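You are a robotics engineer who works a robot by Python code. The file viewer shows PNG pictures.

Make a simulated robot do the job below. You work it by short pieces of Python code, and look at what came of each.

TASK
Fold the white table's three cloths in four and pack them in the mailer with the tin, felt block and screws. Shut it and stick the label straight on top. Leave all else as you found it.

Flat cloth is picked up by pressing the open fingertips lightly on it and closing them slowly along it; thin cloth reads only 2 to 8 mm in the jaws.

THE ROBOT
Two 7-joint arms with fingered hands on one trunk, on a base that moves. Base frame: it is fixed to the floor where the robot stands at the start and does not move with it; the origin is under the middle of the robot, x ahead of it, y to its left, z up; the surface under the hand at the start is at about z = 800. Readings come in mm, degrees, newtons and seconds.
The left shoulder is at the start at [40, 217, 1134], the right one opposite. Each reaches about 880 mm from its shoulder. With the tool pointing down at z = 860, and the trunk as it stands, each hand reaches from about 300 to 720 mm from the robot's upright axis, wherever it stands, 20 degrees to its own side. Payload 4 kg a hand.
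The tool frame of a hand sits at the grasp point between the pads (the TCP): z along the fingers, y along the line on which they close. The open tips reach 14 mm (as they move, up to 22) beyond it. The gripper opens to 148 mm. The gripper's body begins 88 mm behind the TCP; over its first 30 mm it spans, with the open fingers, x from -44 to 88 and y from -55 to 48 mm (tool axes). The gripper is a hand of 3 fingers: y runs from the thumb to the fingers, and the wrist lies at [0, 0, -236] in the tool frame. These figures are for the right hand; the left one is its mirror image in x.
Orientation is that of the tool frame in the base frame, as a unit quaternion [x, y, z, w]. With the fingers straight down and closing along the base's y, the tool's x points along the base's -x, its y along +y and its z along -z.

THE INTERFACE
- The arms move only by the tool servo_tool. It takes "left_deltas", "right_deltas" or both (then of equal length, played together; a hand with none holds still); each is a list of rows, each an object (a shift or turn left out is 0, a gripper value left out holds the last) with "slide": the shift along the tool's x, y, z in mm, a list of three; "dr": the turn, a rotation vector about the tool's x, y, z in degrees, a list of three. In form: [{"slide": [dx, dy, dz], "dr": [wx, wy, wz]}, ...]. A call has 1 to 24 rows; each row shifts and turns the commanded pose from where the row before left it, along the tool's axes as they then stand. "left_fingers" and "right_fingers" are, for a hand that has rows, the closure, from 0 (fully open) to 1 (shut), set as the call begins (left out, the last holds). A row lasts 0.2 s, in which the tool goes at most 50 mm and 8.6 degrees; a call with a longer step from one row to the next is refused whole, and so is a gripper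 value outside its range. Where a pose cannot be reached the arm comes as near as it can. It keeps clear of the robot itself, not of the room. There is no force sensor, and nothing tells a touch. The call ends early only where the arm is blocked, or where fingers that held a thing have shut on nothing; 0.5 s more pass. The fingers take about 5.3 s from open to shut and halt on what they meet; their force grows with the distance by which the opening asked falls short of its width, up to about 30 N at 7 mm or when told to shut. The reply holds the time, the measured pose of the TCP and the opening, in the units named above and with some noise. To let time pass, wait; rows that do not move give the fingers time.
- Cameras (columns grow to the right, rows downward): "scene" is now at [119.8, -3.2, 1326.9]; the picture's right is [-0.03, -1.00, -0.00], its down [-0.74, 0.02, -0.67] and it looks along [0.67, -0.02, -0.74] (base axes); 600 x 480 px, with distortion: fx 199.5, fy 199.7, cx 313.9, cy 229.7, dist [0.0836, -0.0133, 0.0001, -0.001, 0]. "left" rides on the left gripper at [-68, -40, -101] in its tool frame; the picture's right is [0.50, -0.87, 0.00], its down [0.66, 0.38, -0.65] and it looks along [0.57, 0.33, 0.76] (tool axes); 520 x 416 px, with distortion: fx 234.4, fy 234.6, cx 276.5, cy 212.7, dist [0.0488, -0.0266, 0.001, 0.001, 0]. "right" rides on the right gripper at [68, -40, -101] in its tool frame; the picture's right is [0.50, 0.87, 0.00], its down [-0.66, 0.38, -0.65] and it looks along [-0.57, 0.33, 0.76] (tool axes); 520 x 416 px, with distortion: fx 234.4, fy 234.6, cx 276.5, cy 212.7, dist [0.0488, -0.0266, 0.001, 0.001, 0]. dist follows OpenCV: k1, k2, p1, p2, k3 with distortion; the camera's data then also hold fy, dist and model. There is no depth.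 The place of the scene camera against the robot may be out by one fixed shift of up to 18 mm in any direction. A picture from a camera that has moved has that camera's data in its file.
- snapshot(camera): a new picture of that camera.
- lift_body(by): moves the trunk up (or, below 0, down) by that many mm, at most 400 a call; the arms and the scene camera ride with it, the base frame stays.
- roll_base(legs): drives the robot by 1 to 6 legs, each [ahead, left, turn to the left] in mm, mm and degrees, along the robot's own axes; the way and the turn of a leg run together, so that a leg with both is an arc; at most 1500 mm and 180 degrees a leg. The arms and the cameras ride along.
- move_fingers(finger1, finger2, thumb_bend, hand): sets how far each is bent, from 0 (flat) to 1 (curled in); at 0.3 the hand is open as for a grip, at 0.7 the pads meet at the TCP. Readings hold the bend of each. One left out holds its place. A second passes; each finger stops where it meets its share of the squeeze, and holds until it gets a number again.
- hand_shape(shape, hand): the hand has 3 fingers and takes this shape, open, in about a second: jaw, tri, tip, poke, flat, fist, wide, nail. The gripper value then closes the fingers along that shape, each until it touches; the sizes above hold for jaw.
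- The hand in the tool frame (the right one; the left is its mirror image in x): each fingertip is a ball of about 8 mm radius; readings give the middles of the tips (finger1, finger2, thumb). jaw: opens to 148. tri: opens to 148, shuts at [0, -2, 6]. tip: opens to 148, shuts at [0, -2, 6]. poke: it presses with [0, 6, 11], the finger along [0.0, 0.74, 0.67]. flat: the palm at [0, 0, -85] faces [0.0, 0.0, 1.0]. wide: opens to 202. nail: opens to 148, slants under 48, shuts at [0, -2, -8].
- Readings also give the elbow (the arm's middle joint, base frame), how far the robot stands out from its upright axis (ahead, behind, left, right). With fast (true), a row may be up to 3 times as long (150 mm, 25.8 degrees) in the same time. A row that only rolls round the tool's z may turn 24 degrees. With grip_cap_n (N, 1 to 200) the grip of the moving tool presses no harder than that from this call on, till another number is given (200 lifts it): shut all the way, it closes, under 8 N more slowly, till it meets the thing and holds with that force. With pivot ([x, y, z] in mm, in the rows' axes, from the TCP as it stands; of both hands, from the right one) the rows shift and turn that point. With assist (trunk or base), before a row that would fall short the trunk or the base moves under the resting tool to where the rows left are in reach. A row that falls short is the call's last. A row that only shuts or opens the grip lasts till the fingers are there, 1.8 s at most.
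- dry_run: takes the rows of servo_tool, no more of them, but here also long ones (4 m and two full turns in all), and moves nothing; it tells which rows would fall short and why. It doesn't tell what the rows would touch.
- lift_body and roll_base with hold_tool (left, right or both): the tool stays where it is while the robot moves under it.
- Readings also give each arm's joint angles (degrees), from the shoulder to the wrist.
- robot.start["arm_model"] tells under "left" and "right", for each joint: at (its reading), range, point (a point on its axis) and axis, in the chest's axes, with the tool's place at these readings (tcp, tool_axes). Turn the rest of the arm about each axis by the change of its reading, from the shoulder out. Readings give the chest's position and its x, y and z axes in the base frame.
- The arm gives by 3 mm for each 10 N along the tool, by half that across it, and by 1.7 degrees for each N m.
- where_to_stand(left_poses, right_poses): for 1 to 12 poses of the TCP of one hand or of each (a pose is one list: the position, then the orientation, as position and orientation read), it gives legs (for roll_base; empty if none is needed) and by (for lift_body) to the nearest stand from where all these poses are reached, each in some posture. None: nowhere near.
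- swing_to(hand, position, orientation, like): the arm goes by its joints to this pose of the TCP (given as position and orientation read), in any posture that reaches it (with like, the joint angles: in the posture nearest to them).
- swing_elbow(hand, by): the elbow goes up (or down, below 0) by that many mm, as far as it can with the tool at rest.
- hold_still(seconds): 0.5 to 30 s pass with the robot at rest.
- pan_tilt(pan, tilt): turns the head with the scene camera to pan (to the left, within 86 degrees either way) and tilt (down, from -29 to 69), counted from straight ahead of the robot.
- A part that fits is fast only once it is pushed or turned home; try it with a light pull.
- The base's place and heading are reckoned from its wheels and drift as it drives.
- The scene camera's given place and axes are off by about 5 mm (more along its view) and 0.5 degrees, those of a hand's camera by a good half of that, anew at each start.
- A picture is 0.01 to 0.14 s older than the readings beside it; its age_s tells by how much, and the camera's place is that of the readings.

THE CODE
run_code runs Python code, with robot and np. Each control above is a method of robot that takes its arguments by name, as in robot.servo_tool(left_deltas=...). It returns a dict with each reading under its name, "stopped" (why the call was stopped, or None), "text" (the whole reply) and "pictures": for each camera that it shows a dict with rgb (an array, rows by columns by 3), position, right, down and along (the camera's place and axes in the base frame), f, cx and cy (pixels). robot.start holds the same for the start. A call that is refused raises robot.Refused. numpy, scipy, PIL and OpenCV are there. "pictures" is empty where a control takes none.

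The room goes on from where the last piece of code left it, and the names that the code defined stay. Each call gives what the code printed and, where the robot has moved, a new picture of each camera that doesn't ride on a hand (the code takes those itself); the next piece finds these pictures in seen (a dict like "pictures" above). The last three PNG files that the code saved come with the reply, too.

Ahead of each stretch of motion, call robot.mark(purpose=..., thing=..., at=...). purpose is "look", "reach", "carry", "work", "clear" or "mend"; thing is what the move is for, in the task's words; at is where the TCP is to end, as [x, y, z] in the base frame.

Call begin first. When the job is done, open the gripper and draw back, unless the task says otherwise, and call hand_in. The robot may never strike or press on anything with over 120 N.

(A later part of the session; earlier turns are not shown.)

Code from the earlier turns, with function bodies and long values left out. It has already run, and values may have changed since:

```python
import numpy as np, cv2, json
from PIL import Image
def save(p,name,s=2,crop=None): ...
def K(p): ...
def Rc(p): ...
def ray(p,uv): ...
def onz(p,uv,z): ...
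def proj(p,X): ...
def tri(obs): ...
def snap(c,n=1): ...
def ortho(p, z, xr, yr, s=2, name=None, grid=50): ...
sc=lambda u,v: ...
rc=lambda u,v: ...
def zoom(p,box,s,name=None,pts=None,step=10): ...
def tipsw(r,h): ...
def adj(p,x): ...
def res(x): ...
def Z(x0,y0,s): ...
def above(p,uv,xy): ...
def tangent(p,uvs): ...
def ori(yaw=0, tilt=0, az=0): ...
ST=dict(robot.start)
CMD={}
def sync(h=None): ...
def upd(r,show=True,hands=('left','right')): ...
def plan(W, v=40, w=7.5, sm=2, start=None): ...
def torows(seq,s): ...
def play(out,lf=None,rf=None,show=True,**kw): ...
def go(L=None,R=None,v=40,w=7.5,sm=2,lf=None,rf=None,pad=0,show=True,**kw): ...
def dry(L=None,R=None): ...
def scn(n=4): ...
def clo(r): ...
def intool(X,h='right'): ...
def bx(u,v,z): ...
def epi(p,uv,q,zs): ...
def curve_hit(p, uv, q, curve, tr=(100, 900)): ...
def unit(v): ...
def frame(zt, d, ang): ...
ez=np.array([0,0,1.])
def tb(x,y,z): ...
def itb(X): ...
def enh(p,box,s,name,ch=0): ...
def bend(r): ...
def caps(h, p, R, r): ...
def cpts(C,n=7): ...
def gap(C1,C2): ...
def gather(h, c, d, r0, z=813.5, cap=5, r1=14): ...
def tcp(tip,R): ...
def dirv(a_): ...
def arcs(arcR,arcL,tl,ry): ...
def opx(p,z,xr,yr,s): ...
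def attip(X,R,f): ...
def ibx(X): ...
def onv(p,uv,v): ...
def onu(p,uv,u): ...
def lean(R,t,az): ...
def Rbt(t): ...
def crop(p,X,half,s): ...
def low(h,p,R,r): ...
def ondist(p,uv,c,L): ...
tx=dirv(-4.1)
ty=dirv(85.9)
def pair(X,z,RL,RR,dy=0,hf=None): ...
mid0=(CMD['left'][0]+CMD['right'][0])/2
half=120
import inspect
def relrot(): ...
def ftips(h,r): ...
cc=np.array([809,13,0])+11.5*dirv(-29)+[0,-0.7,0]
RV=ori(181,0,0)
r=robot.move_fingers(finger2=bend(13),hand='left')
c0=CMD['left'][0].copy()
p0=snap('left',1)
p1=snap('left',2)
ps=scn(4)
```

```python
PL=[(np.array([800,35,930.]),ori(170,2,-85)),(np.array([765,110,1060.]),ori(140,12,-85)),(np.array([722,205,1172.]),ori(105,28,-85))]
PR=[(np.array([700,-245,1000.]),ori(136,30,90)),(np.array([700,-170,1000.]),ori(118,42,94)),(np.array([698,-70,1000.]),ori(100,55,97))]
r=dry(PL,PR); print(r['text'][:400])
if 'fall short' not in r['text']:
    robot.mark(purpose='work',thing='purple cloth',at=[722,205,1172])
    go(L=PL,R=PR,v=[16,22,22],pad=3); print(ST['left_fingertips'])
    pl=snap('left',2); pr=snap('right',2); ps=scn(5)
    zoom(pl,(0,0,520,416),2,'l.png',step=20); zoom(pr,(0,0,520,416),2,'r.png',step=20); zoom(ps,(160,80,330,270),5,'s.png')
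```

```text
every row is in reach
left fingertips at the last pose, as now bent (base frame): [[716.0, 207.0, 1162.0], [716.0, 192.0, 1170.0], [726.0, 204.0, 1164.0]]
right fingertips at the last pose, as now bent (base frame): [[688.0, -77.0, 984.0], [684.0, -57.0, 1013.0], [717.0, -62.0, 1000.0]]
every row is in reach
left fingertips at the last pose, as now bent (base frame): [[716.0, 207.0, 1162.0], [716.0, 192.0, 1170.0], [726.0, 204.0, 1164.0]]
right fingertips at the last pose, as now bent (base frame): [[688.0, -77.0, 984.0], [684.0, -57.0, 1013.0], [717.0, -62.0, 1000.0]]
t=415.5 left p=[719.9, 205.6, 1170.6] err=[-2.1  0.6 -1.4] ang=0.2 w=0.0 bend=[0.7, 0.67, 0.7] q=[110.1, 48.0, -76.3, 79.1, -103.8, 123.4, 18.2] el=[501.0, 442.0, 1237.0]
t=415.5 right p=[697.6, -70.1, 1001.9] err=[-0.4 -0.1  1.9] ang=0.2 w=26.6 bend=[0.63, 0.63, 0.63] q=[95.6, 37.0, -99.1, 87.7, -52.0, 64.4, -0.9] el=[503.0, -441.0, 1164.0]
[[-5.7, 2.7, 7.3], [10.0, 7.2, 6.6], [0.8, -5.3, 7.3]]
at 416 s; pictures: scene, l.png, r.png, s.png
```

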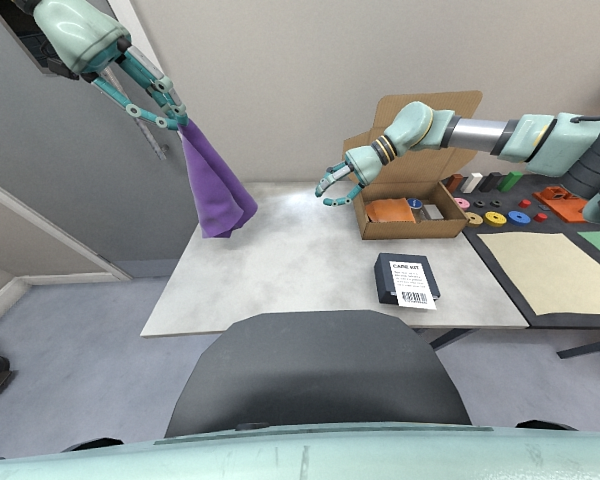

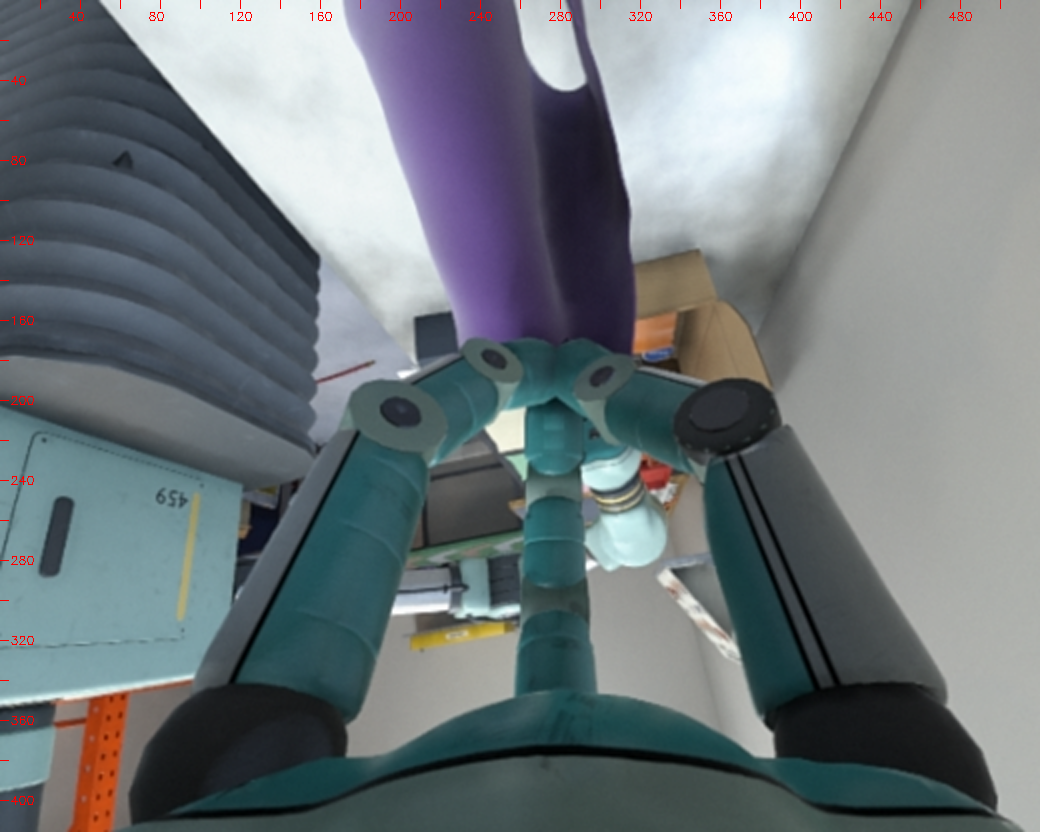

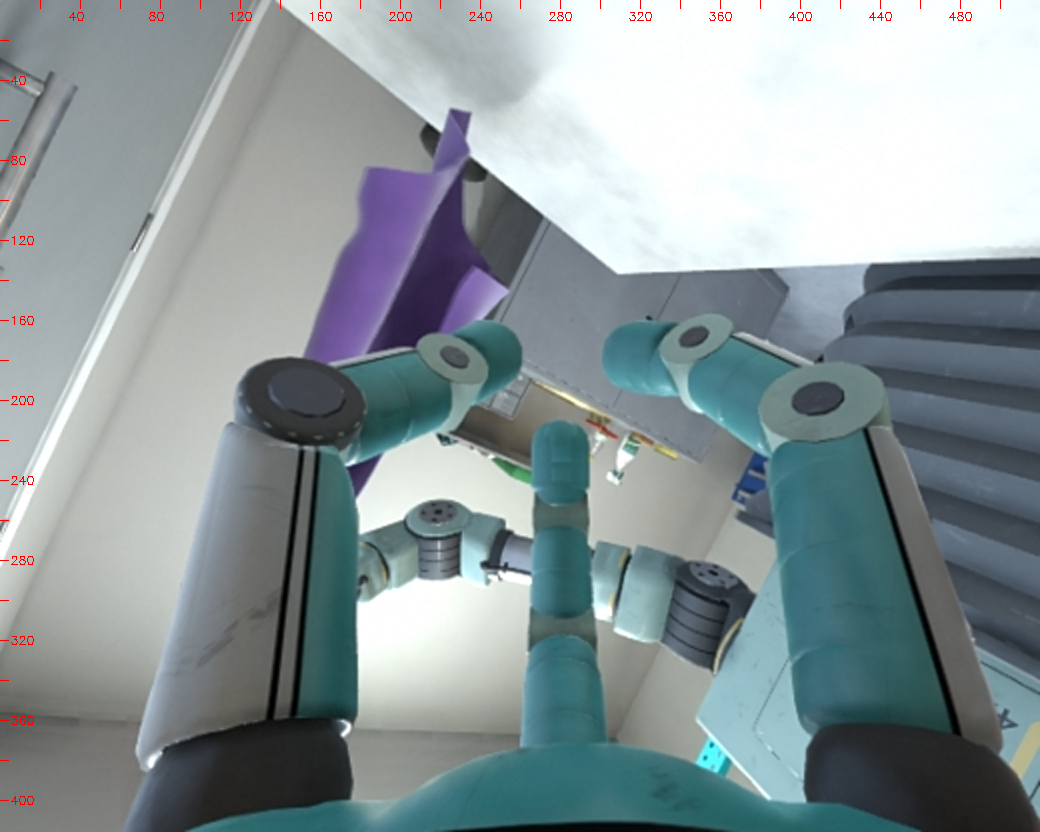

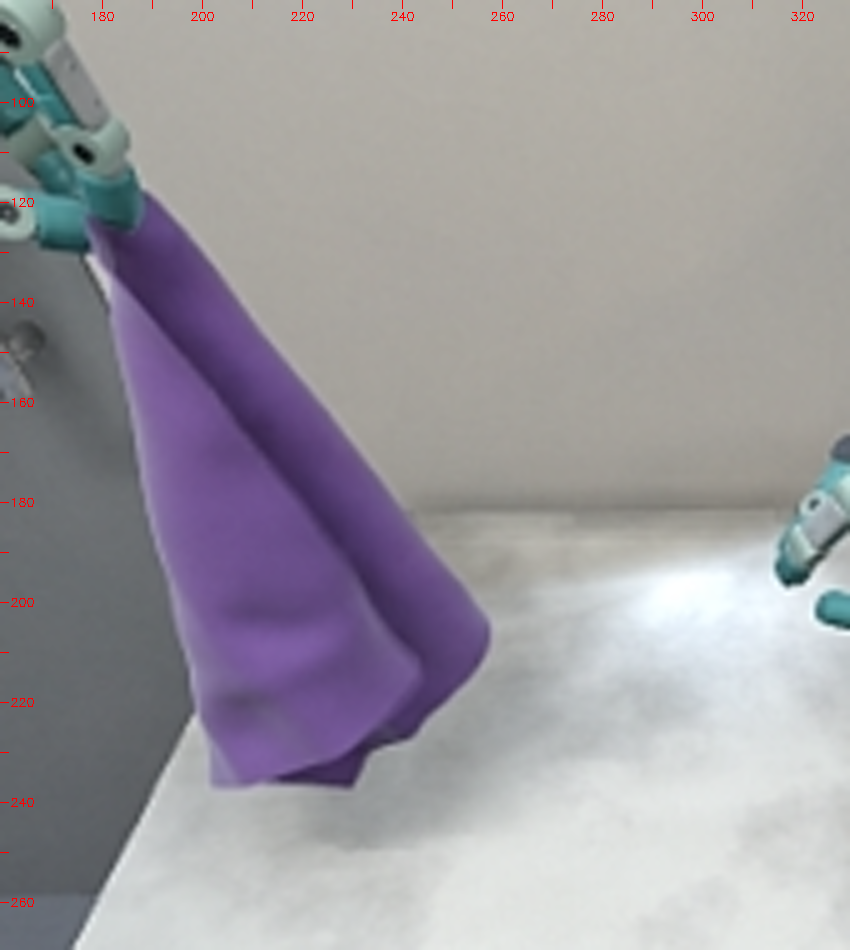

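```python
pr=snap('right',6); ps=scn(10)
zoom(pr,(140,40,280,200),6,'r.png',step=10); zoom(ps,(190,160,270,245),11,'s.png',step=5)
for a,b in [((243,213),(254,146)),((202,236.5),(254,146)),((230,237),(234,56)),((257.5,207),(182,84)),((243,213),(236,133)),((202,236.5),(236,133))]:
    print(a,b,tri([(ps,a),(pr,b)]))
```

```text
(243, 213) (254, 146) (array([673.4, 130.9, 954.4]), [[2.6, 5.3], [-10.0, 4.2]])
(202, 236.5) (254, 146) (array([638.5, 233.4, 927.5]), [[1.2, 2.3], [-3.3, 1.3]])
(230, 237) (234, 56) (array([728.1, 217.5, 825.2]), [[-0.0, -0.1], [0.1, -0.0]])
(257.5, 207) (182, 84) (array([763.9, 118.1, 922.6]), [[-0.8, -2.9], [7.5, -2.6]])
(243, 213) (236, 133) (array([695.3, 140.1, 944.3]), [[1.0, 2.4], [-4.7, 1.9]])
(202, 236.5) (236, 133) (array([665.8, 251. , 912.7]), [[-0.8, -1.7], [2.5, -0.9]])
at 420 s; pictures: r.png, s.png
```

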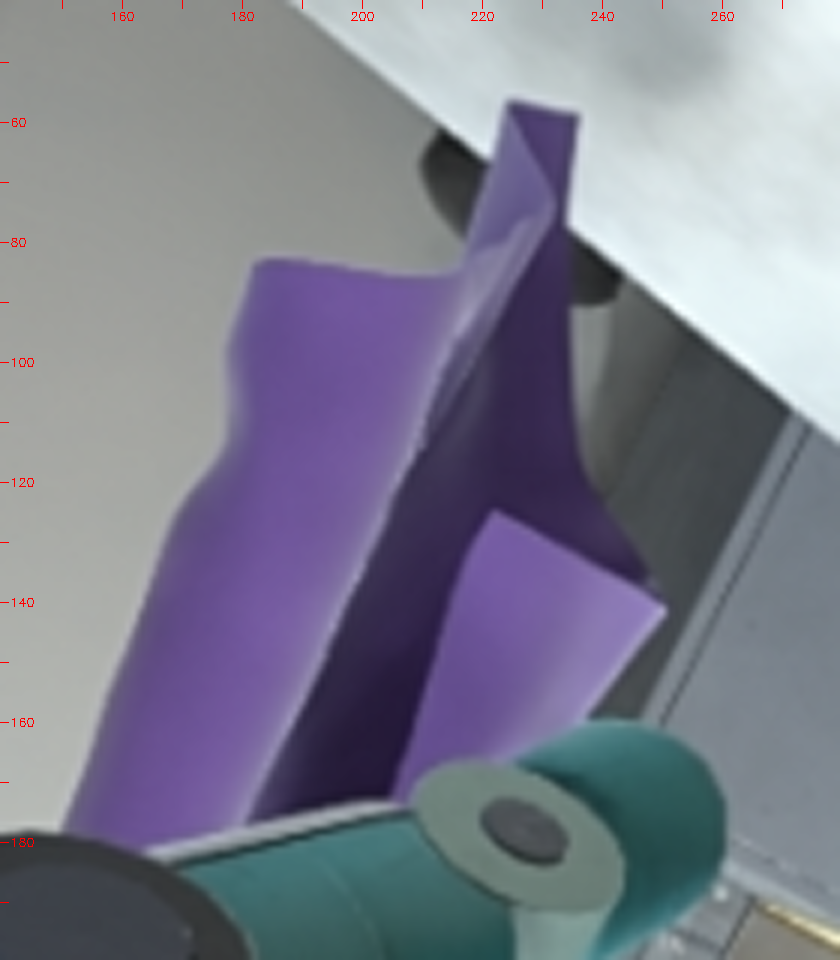

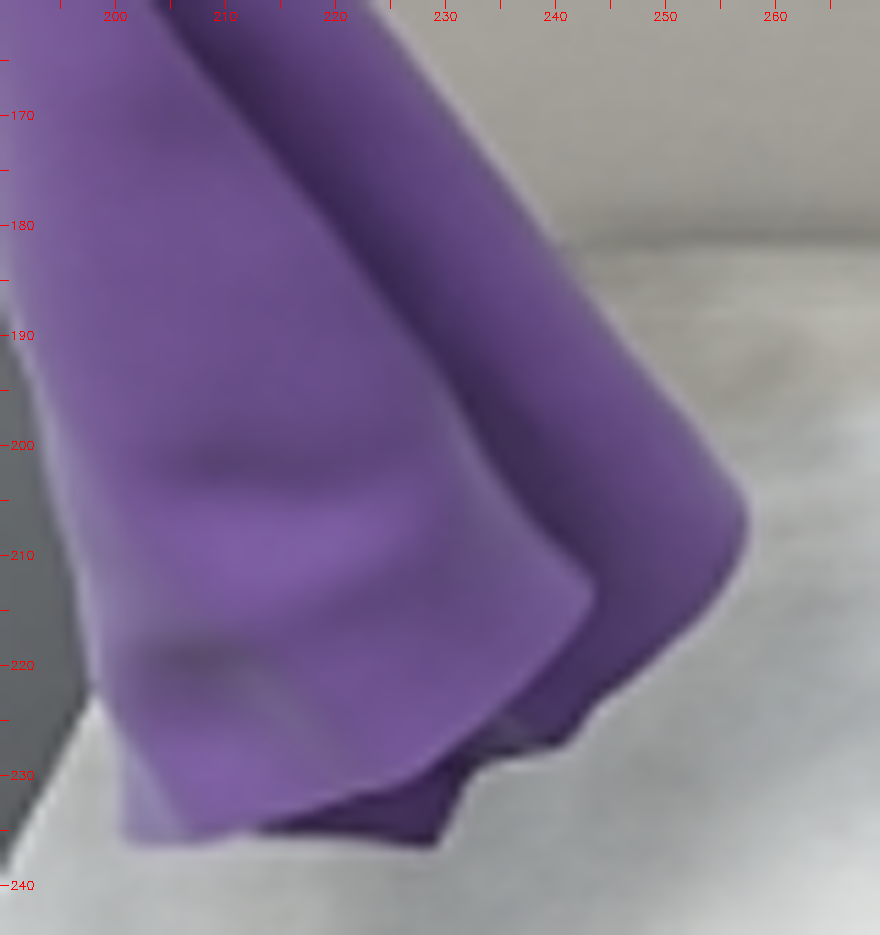

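```python
C,e=tri([(ps,(243.7,213)),(pr,(222,124.5))]); print(C,e,'from pinch',np.linalg.norm(C-np.array(ST['left_position'])))
for a,b in [((201,236.5),(250.5,141)),((209,236),(250.5,141)),((229,237),(225,56.5)),((229,237),(236,59)),((257.5,207),(213,100)),((257.5,207),(182,83))]:
    print(a,b,tri([(ps,a),(pr,b)]))
side=[(222,124.5),(217.5,133),(214.5,143),(211.5,153),(208.5,163),(205.5,172)]
bot=[(222,124.5),(236,132.5),(250.5,141)]
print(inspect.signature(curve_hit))
for uv in [(238,207.5),(233.5,201),(229,192),(221,182)]: print('side',uv,curve_hit(ps,uv,pr,np.array(side),(400,900)))
for uv in [(240,218.5),(234,225),(227,230),(218,233.5)]: print('bot',uv,curve_hit(ps,uv,pr,np.array(bot),(400,900)))
```

```text
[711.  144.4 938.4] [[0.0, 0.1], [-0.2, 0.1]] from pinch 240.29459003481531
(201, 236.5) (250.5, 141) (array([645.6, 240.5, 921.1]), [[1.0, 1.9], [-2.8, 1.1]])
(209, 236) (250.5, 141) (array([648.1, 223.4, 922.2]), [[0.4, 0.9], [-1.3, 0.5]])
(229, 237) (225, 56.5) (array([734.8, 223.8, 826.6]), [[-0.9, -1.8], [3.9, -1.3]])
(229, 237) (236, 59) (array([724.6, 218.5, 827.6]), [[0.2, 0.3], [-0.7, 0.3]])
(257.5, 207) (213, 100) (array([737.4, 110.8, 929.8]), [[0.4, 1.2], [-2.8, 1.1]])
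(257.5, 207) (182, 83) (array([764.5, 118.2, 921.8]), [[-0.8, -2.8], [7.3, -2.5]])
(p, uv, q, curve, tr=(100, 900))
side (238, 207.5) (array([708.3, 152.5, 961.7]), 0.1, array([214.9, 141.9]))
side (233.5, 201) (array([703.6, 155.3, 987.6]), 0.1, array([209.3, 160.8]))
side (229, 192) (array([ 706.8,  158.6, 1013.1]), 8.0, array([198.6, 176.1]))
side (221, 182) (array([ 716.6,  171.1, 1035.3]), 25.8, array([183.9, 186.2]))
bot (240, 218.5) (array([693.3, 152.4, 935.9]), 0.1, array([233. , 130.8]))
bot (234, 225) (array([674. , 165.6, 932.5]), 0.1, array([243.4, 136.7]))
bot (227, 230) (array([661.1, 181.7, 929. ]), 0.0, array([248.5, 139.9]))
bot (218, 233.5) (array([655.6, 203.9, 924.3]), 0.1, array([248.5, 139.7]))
at 420 s; pictures: none, as the robot has not moved
```

```python
R1=ori(88,66,88)
def thumb_at(X,R,r): return attip(np.array(X,float),R,[0,-r,6])
p1=thumb_at((718,95,962),R1,55)
for a,b,rad in caps('right',thumb_at((722,166,960),R1,55),R1,55)[:9]: print(a.round(),b.round(),rad)
P=[(p1+[10,-60,12],ori(92,62,91)),(p1,R1)]
r=dry(None,P+[(thumb_at((722,166,960),R1,55),R1),(tcp((692,152,950),ori(103,63,103)),ori(103,63,103))]); print(r['text'][:120])
if 'fall short' not in r['text']:
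    robot.mark(purpose='reach',thing='purple cloth',at=[693,148,952])
    go(R=P,v=[15,12],rf=clo(55),grip_cap_n=20,pad=1)
    print(tipsw(ST,'right'),ST['left_fingertips'])
    pr=snap('right',4); ps=scn(8)
    zoom(pr,(0,0,520,416),2,'r.png',step=20,pts=proj(pr,np.array([C,[722,166,960],[722,144,960]]))); zoom(ps,(180,150,330,270),7,'s.png',step=10,pts=proj(ps,np.array([C,tipsw(ST,'right')[2]])))
```

```text
[643.  65. 968.] [630. 101. 925.] 11
[630. 101. 925.] [632. 132. 913.] 10
[632. 132. 913.] [639. 150. 916.] 8.5
[ 644.   93. 1032.] [ 632.  150. 1034.] 11
[ 632.  150. 1034.] [ 634.  179. 1020.] 10
[ 634.  179. 1020.] [ 640.  188. 1004.] 8.5
[ 704.   77. 1000.] [734. 122. 979.] 11
[734. 122. 979.] [734. 152. 966.] 10
[734. 152. 966.] [722. 166. 960.] 8.5
every row is in reach
right fingertips at the last pose, as now bent (base frame): [[682.0, 141.0, 937.0], [679.0, 157.0, 969.0], [711.0, 157.0, 953.0]]
every row is in reach
right fingertips at the last pose, as now bent (base frame): [[682.0, 141.0, 937.0], [679.0, 157.0
t=424.3 right p=[661.2, 90.7, 967.4] err=[-1.6 -0.7  3. ] ang=0.5 w=93.8 bend=[0.45, 0.45, 0.45] q=[88.8, 25.1, -102.1, 101.7, -50.9, 21.2, 31.3] el=[542.0, -376.0, 1126.1]
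[[ 633.    78.   921.1]
 [ 634.6  116.5 1008.3]
 [ 716.8   94.3  965.3]] [[-5.7, 2.7, 7.3], [10.0, 7.2, 6.6], [0.8, -5.3, 7.3]]
at 424 s; pictures: scene, r.png, s.png
```

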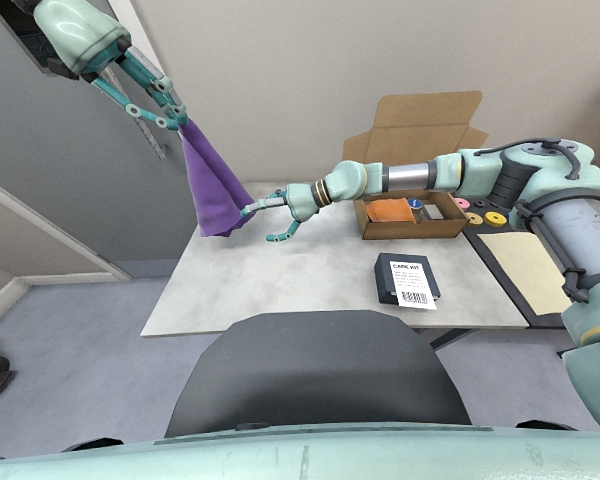

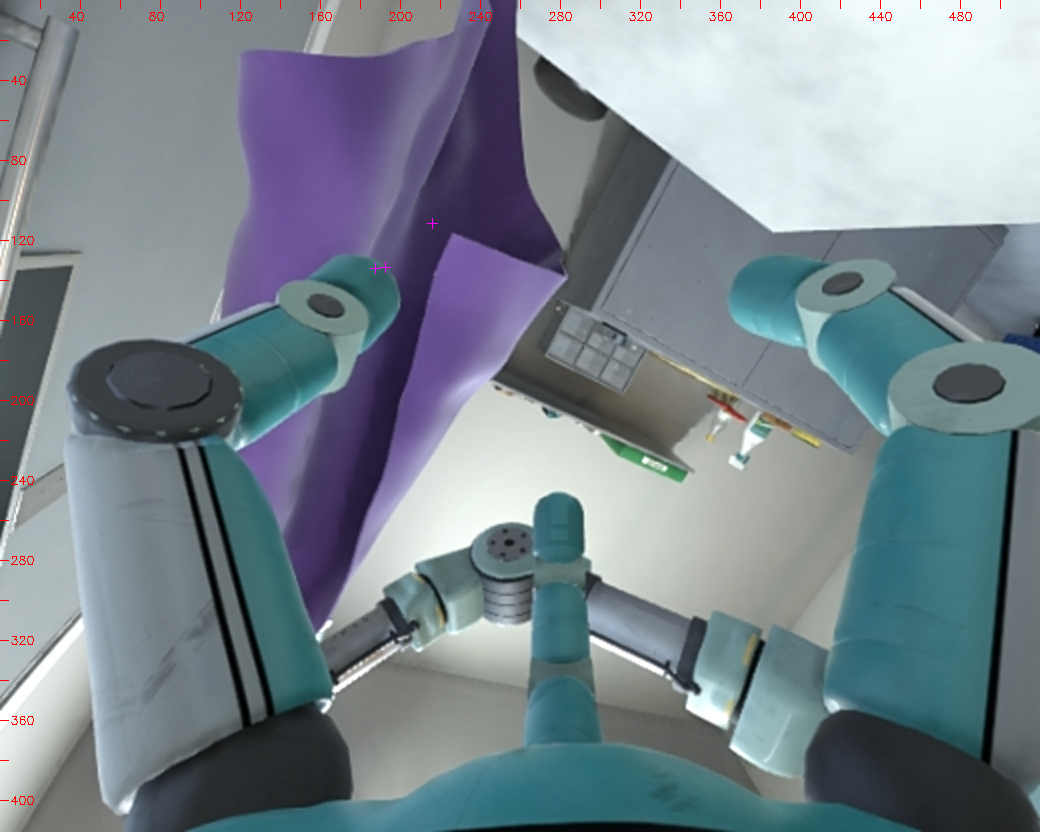

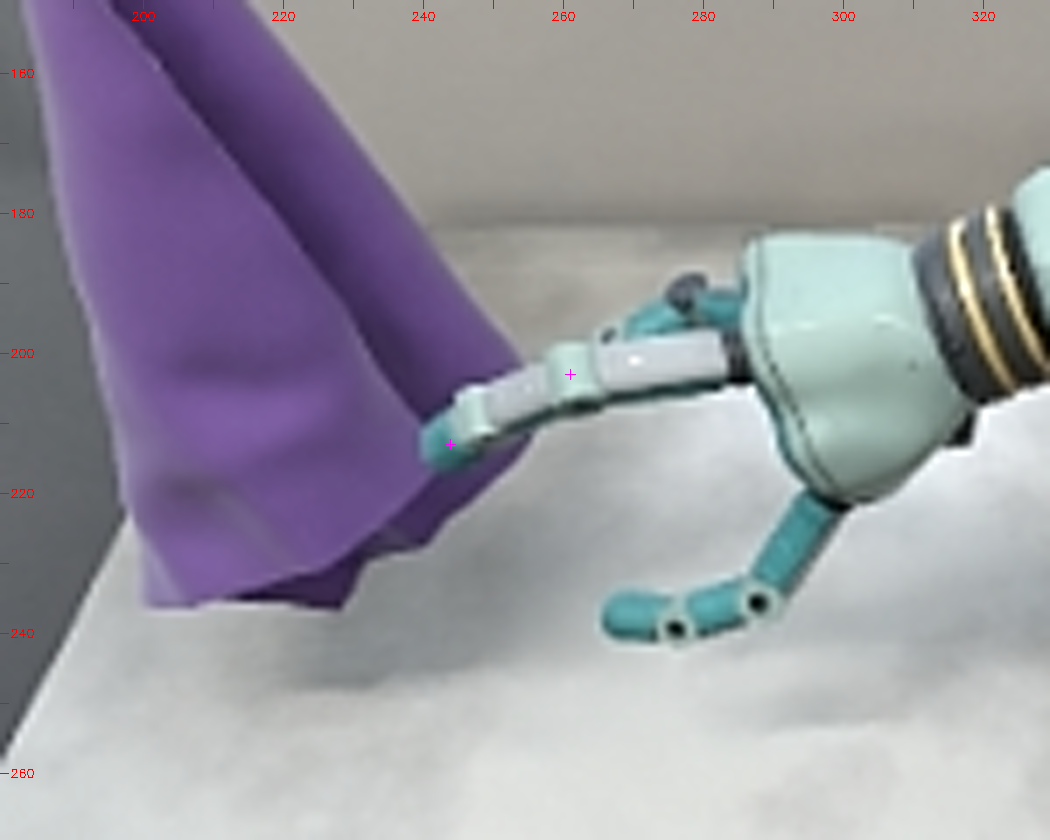

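```python
pr=snap('right',4); ps=scn(8)
zoom(pr,(100,0,300,230),4,'r.png',step=10)
def ony(p,uv,y):
    o=np.array(p['position']); d=onz(p,[uv],0 if ray(p,[uv])[0][2]<0 else 3000)[0]-o; return o+d*(y-o[1])/d[1]
for y in (138,144,150): print(y,ony(pr,(226,117),y))
side=np.array([(226,117),(219,135),(214,155),(208,176),(201,200),(196,225),(187,252),(178,278)])
for uv in [(237.5,207.5),(233,201),(228.5,192),(220.5,182),(212,171)]: print('side',uv,curve_hit(ps,uv,pr,side,(400,900)))
bot=np.array([(226,117),(255,127.5),(283,137)])
for uv in [(238,219.5),(233,225),(226,230)]: print('bot',uv,curve_hit(ps,uv,pr,bot,(400,900)))
for uv in [(228,45),(213,80),(197,110),(180,145)]: print('tube',[ony(pr,uv,y).round() for y in (115,130,145)])
```

```text
138 [703.6 138.  938.6]
144 [703.9 144.  938.3]
150 [704.1 150.  938.1]
side (237.5, 207.5) (array([701.1, 151.4, 967.9]), 0.1, array([213.1, 157.8]))
side (233, 201) (array([697.8, 154.7, 992.4]), 0.2, array([204.7, 188.2]))
side (228.5, 192) (array([ 692. ,  154.3, 1024.1]), 0.2, array([195.9, 226. ]))
side (220.5, 182) (array([ 689.3,  161.1, 1053.6]), 0.1, array([186.6, 253.3]))
side (212, 171) (array([ 686.6,  167.2, 1082.4]), 0.2, array([178.4, 277.3]))
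bot (238, 219.5) (array([690.3, 157.6, 935.6]), 0.3, array([244.9, 124. ]))
bot (233, 225) (array([674.6, 168.8, 932.1]), 0.3, array([263.8, 130.3]))
bot (226, 230) (array([661.4, 184.7, 929. ]), 0.1, array([276.4, 134.6]))
tube [array([716., 115., 908.]), array([717., 130., 904.]), array([719., 145., 900.])]
tube [array([716., 115., 926.]), array([718., 130., 924.]), array([720., 145., 922.])]
tube [array([718., 115., 944.]), array([720., 130., 944.]), array([722., 145., 943.])]
tube [array([719., 115., 965.]), array([721., 130., 967.]), array([724., 145., 969.])]
at 424 s; pictures: r.png
```

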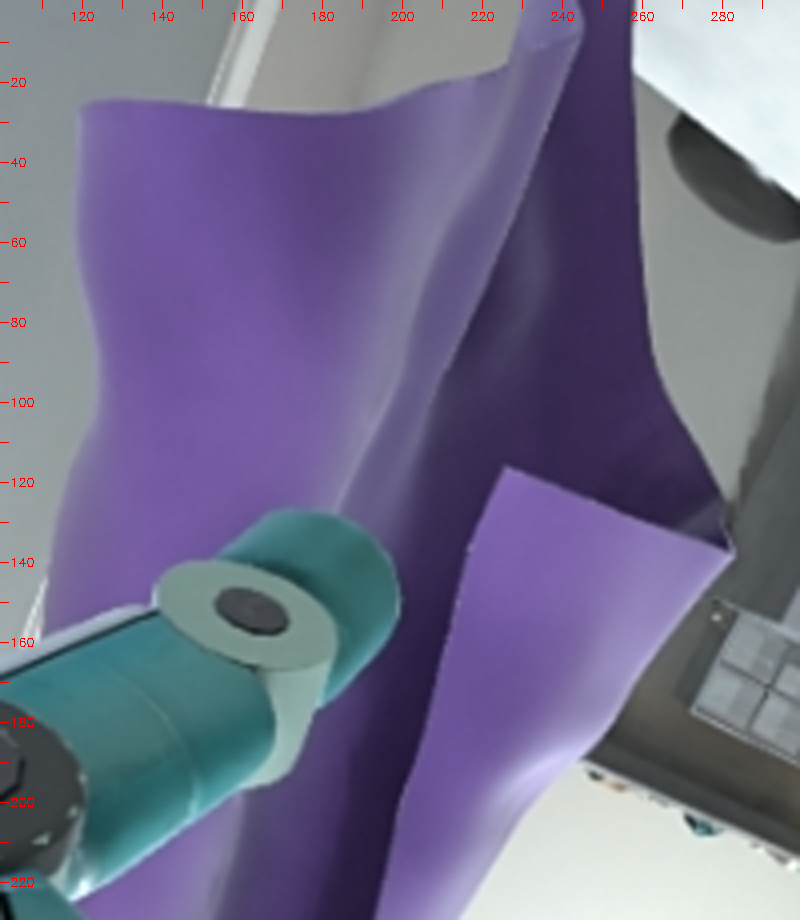

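```python
R2=ori(101,64,101)
go(R=[(thumb_at((714.5,135,960),R1,55),R1),(thumb_at((715,169,957),R1,55),R1)],v=[12,9])
p0=snap('right',1)
go(R=[(thumb_at((711,165,949),R2,22),R2)],v=3.0,w=2,sm=0,rf=clo(22))
print(tipsw(ST,'right'))
pr=snap('right',3); ps=scn(6)
Image.fromarray(np.hstack([zoom(p,(110,40,400,300),2,step=20) for p in (p0,pr)])).save('r.png'); zoom(ps,(190,160,300,260),9,'s.png',step=10)
```

```text
t=426.6 right p=[658.4, 165.3, 961.9] err=[-1.4 -0.1  2.5] ang=0.4 w=93.8 bend=[0.45, 0.45, 0.45] q=[90.7, 13.7, -105.8, 96.4, -49.8, 13.7, 38.1] el=[565.0, -308.0, 1136.0]
t=429.4 right p=[688.8, 155.7, 955.1] err=[-1.6  0.2  3.5] ang=0.4 w=17.5 bend=[0.66, 0.67, 0.66] q=[83.3, 9.9, -93.7, 75.0, -50.2, 49.1, 7.4] el=[567.0, -282.0, 1095.0]
[[680.9 152.2 939.7]
 [678.9 164.9 964.8]
 [702.6 162.7 953.2]]
at 430 s; pictures: scene, r.png, s.png
```

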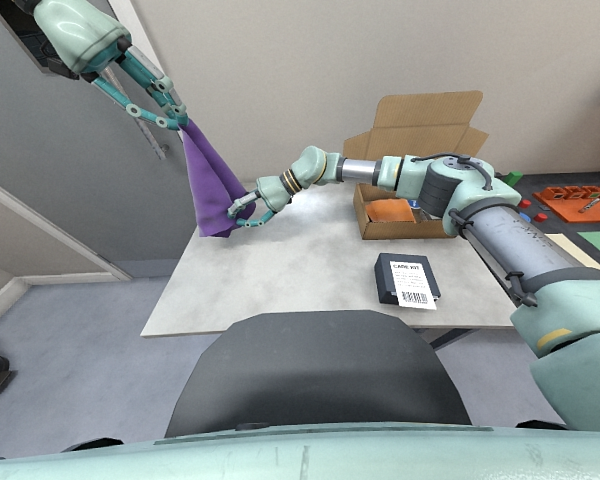

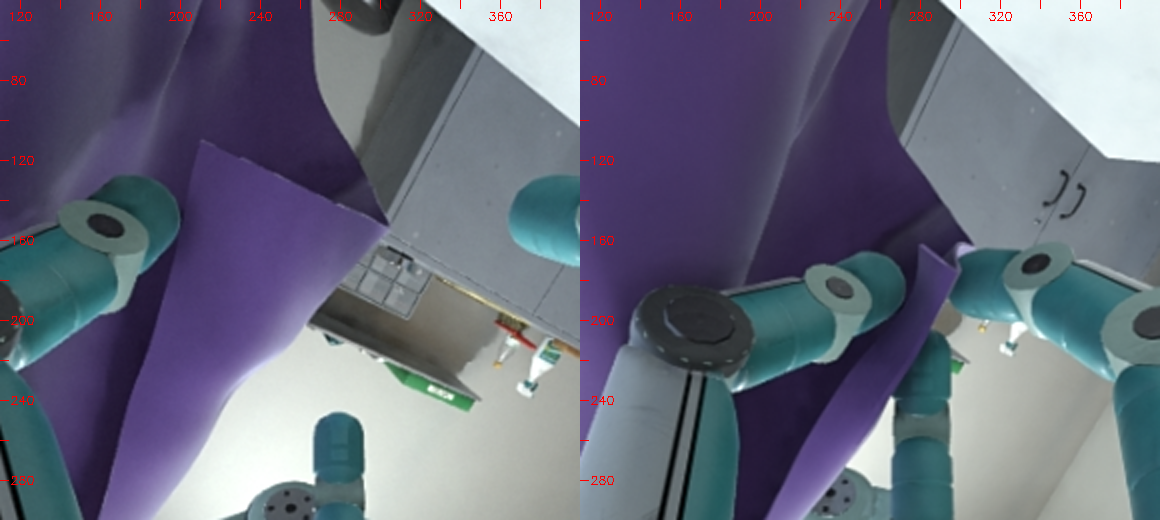

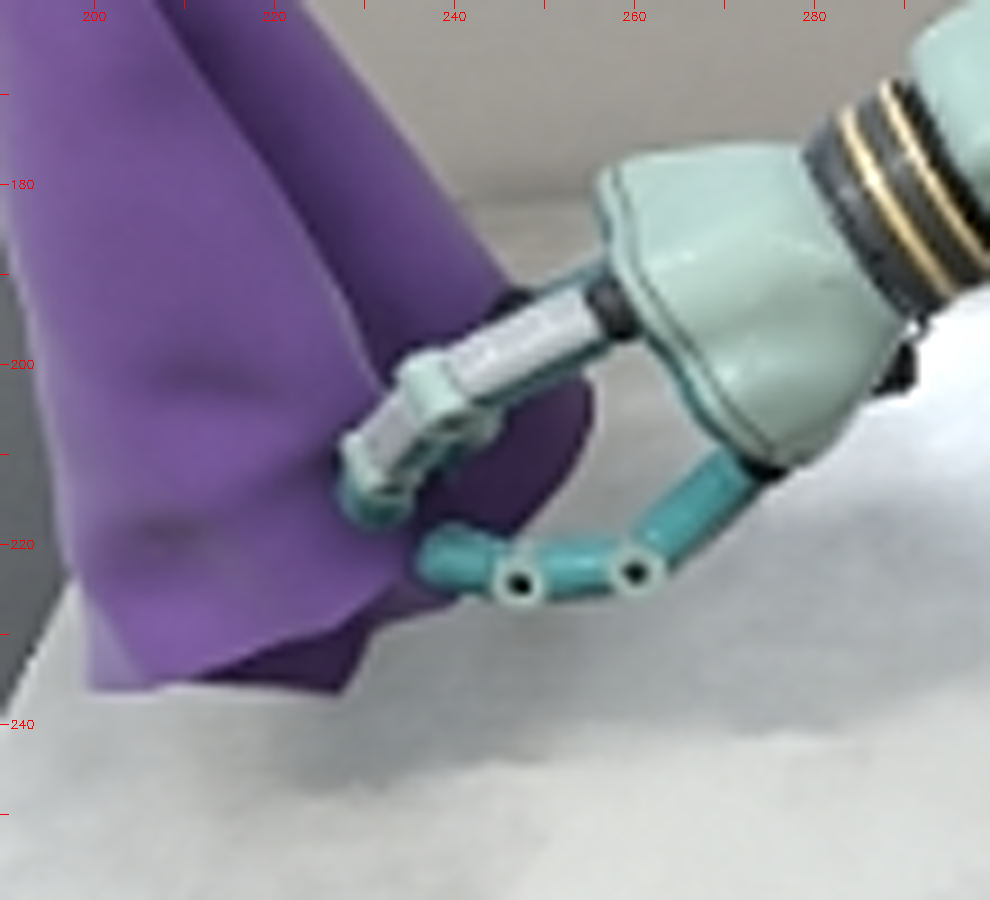

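```python
c0=CMD['right'][0].copy()
go(R=[(c0+[0,-0.5,0],None)],v=0.1,sm=0,rf=1.0,grip_cap_n=8); print(ST['right_fingertips'])
p0=snap('right',1)
robot.mark(purpose='work',thing='purple cloth',at=[688,110,990])
go(R=[(np.array([686,110,990.]),ori(98,50,95))],v=12); print(ST['right_fingertips'])
pr=snap('right',3); ps=scn(6); pl=snap('left',2)
Image.fromarray(np.hstack([zoom(p,(110,40,400,300),2,step=20) for p in (p0,pr)])).save('r.png'); zoom(ps,(160,90,330,270),5,'s.png',step=10); zoom(pl,(100,0,420,300),2,'l.png',step=20)
```

```text
t=432.5 right p=[689.4, 154.6, 954.5] err=[-1.  -0.4  2.9] ang=0.3 w=11.2 bend=[0.7, 0.71, 0.67] q=[83.3, 10.0, -93.7, 75.0, -50.2, 49.1, 7.3] el=[567.0, -283.0, 1095.0]
[[8.0, 6.3, 3.7], [-6.3, 5.1, 2.5], [-0.5, -10.1, 3.9]]
t=434.3 right p=[684.3, 109.6, 993.0] err=[-1.7 -0.4  3. ] ang=0.1 w=9.4 bend=[0.7, 0.71, 0.68] q=[99.8, 14.5, -103.8, 87.3, -55.7, 44.5, 26.9] el=[560.0, -312.0, 1194.0]
[[7.3, 5.4, 5.1], [-6.3, 5.1, 2.5], [0.0, -9.0, 5.0]]
at 435 s; pictures: scene, r.png, s.png, l.png
```

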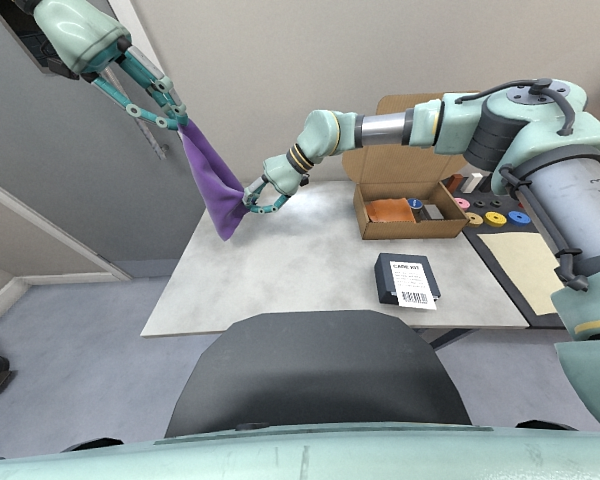

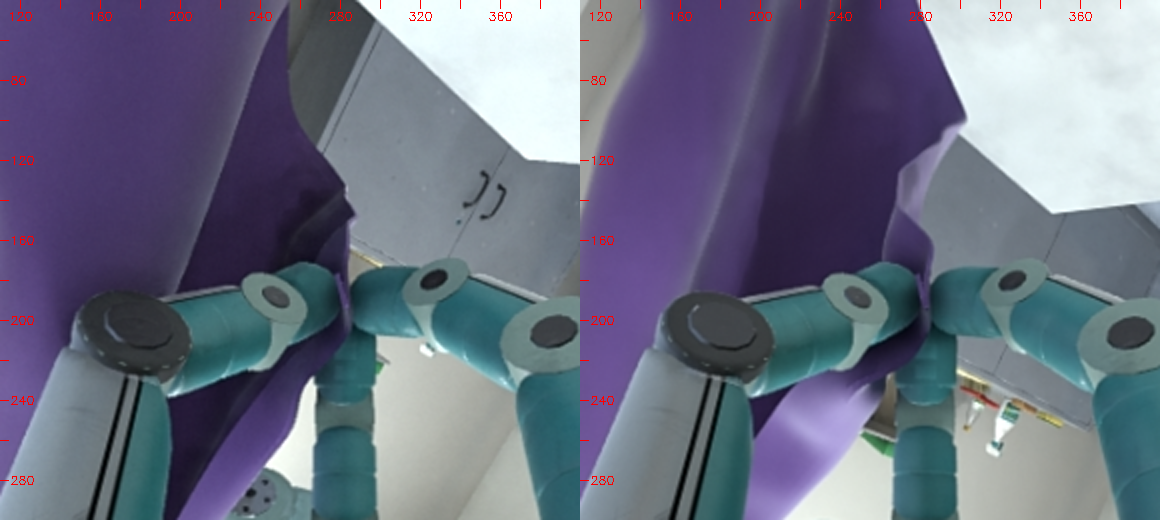

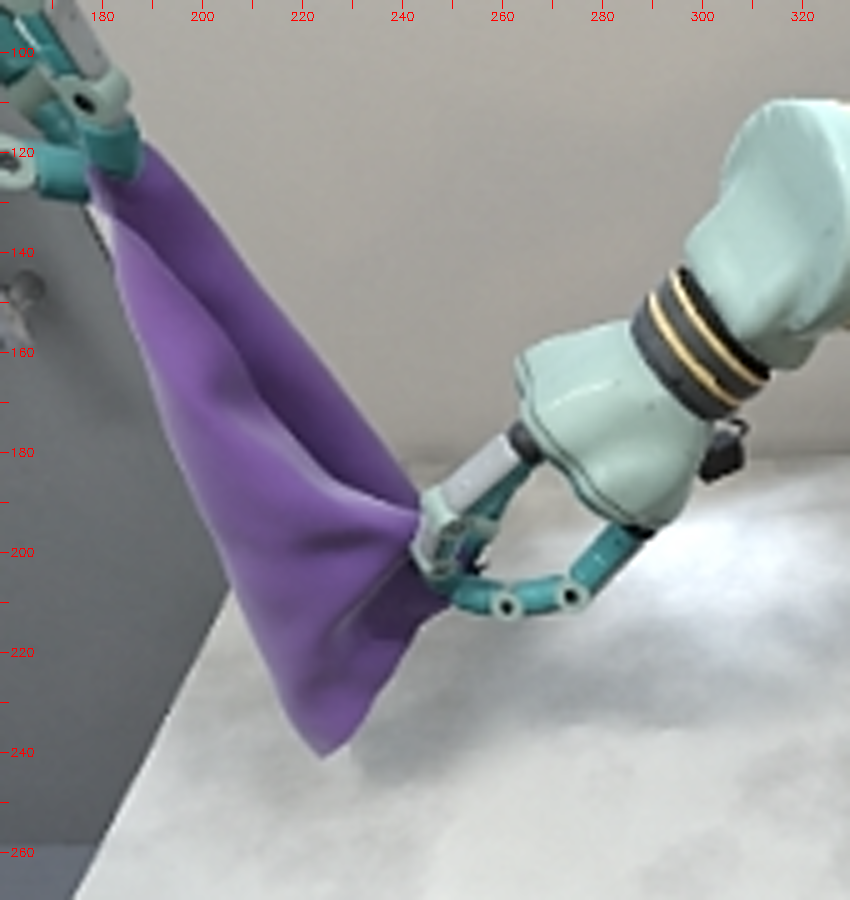

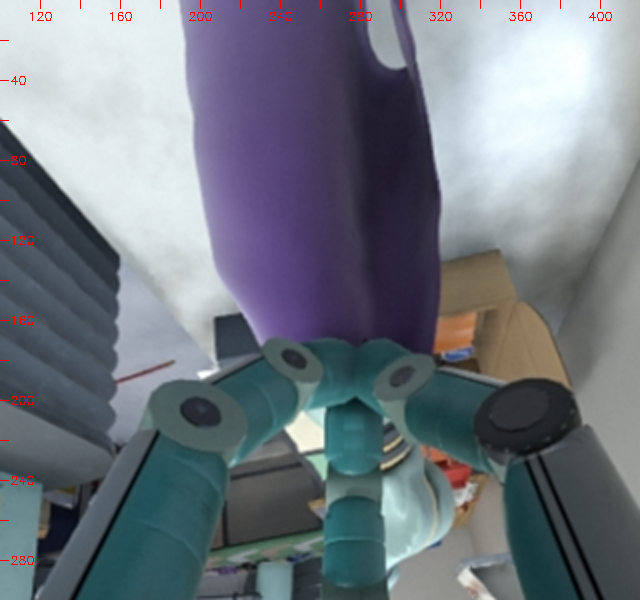

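```python
PL=[(np.array([740,203,1146.]),ori(136,22,-75)),(np.array([762,200,1110.]),ori(172,17,-62)),(np.array([782,198,1078.]),lean(ori(205,8,0),10,-94))]
PR=[(np.array([708,50,1018.]),ori(96,36,85)),(np.array([738,-10,1048.]),ori(93,20,65)),(np.array([766,-34,1075.]),ori(89,10,0))]
for (a,Ra),(b,Rb_) in zip([CMD['left']]+PL,[CMD['right']]+PR): print(np.linalg.norm(a+Ra.apply([0,0,6])-b-Rb_.apply([0,0,6])).round(1),end=' ')
r=dry(PL,PR); print(r['text'][:200])
if 'fall short' not in r['text']:
    robot.mark(purpose='work',thing='purple cloth',at=[766,-34,1075])
    go(L=PL,R=PR,v=16,w=6,pad=2); print(ST['left_fingertips'],ST['right_fingertips'])
    pr=snap('right',2); ps=scn(6); pl=snap('left',2)
    zoom(pr,(0,0,520,416),2,'r.png',step=20); zoom(ps,(170,100,360,270),5,'s.png',step=10); zoom(pl,(0,0,520,416),2,'l.png',step=20)
```

```text
204.0 197.3 217.0 231.5 every row is in reach
left fingertips at the last pose, as now bent (base frame): [[778.0, 193.0, 1071.0], [793.0, 196.0, 1072.0], [778.0, 203.0, 1069.0]]
right fingertips at the last pose, as now bent (base frame): [[759.0, -41.0, 1073.0], [760.0, -28.0, 1074.0], [774.0, -35.0, 1075.0]]
every row is in reach
left fingertips at the last pose, as now bent (base frame): [[778.0, 193.0, 1071.0], [793.0, 196.0, 1072.0], [778.0, 203.0, 1069.0]]
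right fingertips at the last pose, as now ben
t=438.9 left p=[780.1, 198.4, 1076.5] err=[-1.9  0.4 -1.5] ang=0.2 w=0.0 bend=[0.7, 0.67, 0.7] q=[100.9, 40.1, -75.8, 79.7, -126.7, 124.0, 118.6] el=[542.0, 400.0, 1203.0]
t=438.9 right p=[764.1, -34.2, 1078.4] err=[-1.9 -0.2  3.4] ang=0.2 w=9.4 bend=[0.7, 0.71, 0.68] q=[128.3, -0.7, -128.1, 67.5, -70.3, 83.3, 23.6] el=[507.0, -217.0, 1351.0]
[[-5.7, 2.7, 7.3], [9.1, 7.1, 7.6], [0.8, -5.3, 7.3]] [[7.3, 5.4, 5.1], [-6.3, 5.1, 2.5], [0.0, -9.0, 5.0]]
at 440 s; pictures: scene, r.png, s.png, l.png
```

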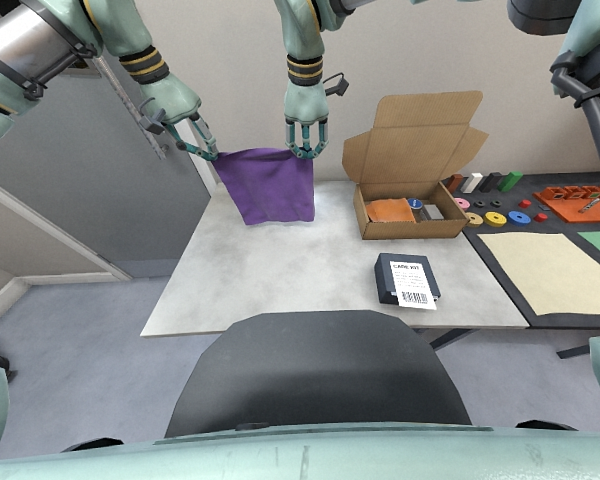

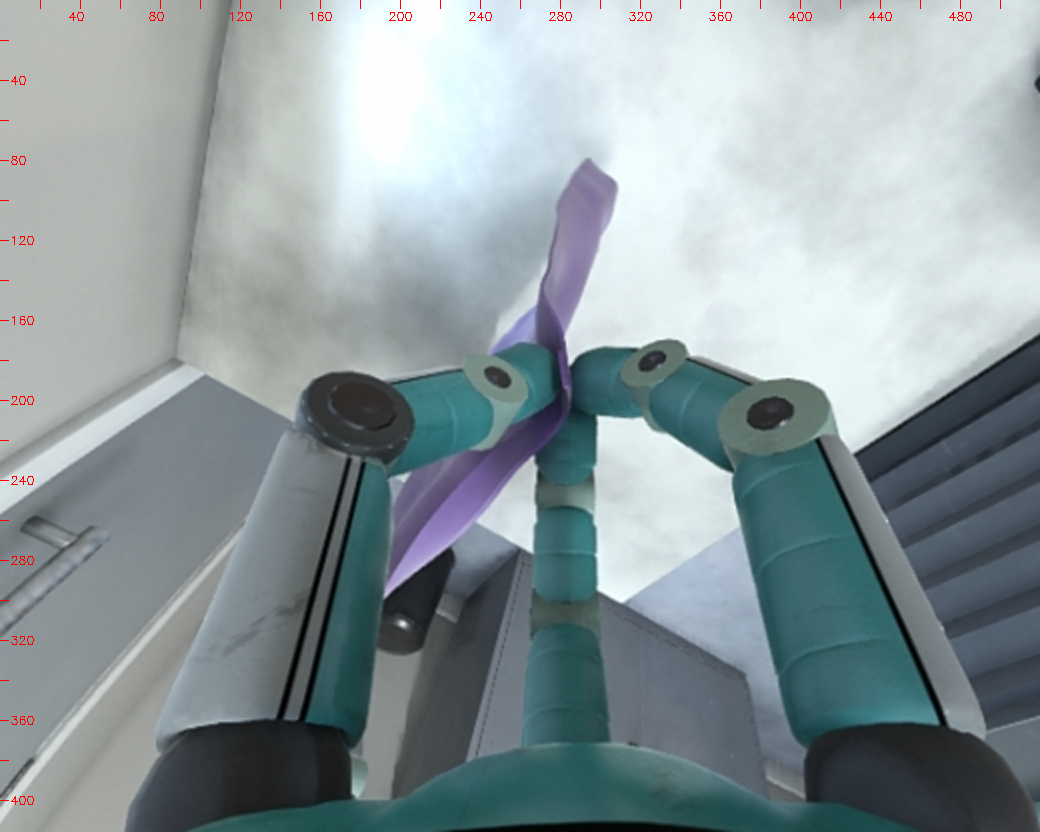

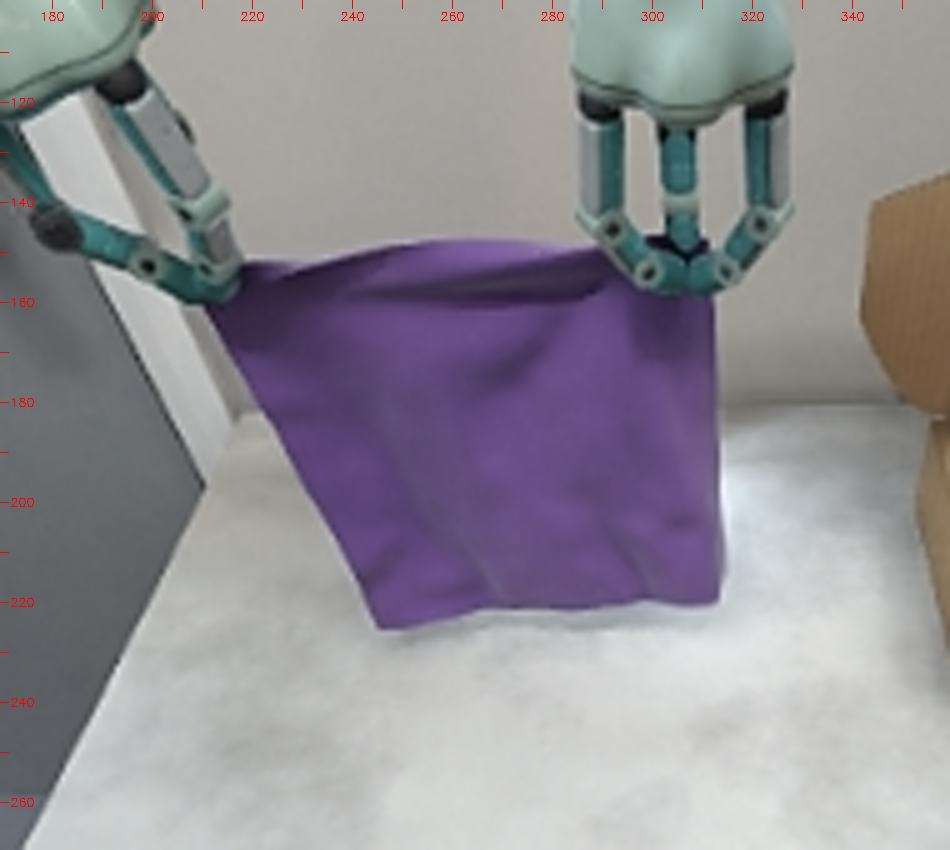

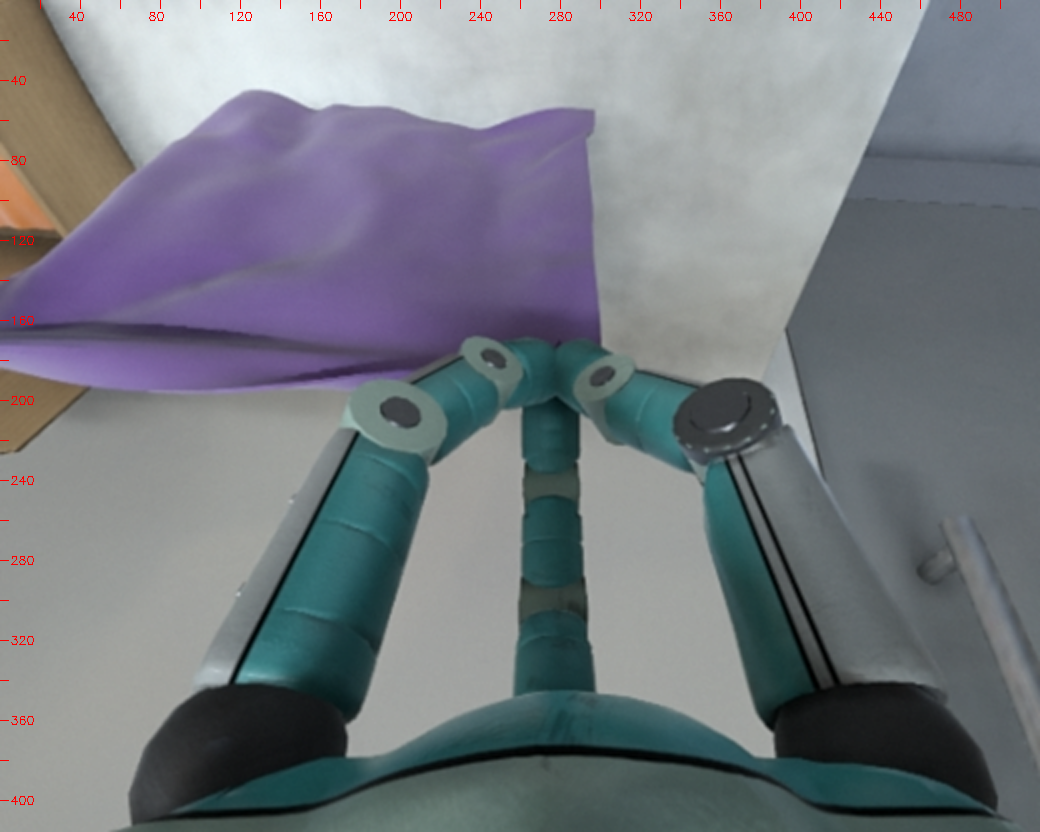

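```python
pr=snap('right',3); ps=scn(6); pl=snap('left',3)
zoom(pl,(60,20,340,120),4,'l.png',step=20); zoom(ps,(230,190,330,240),10,'s.png',step=10); zoom(pr,(230,50,350,230),5,'r.png')
print(tri([(ps,(245.5,225.5)),(pl,(297,54.5))]), tri([(ps,(313.5,220)),(pl,(126,45)),(pr,(294,79))]))
print(mid0,tx,ty,half, tipsw(ST,'left').mean(0), tipsw(ST,'right').mean(0))
```

```text
(array([782.1, 180.5, 815.8]), [[-0.2, 0.1], [-0.4, 0.4]]) (array([777.4, -51.9, 820.7]), [[0.0, 0.9], [5.5, 13.6], [8.7, 5.1]])
[775.5  87.5   0. ] [ 1.  -0.1  0. ] [0.1 1.  0. ] 120 [ 782.9  196.4 1069.6] [ 764.3  -34.5 1074.2]
at 440 s; pictures: l.png, s.png, r.png
```

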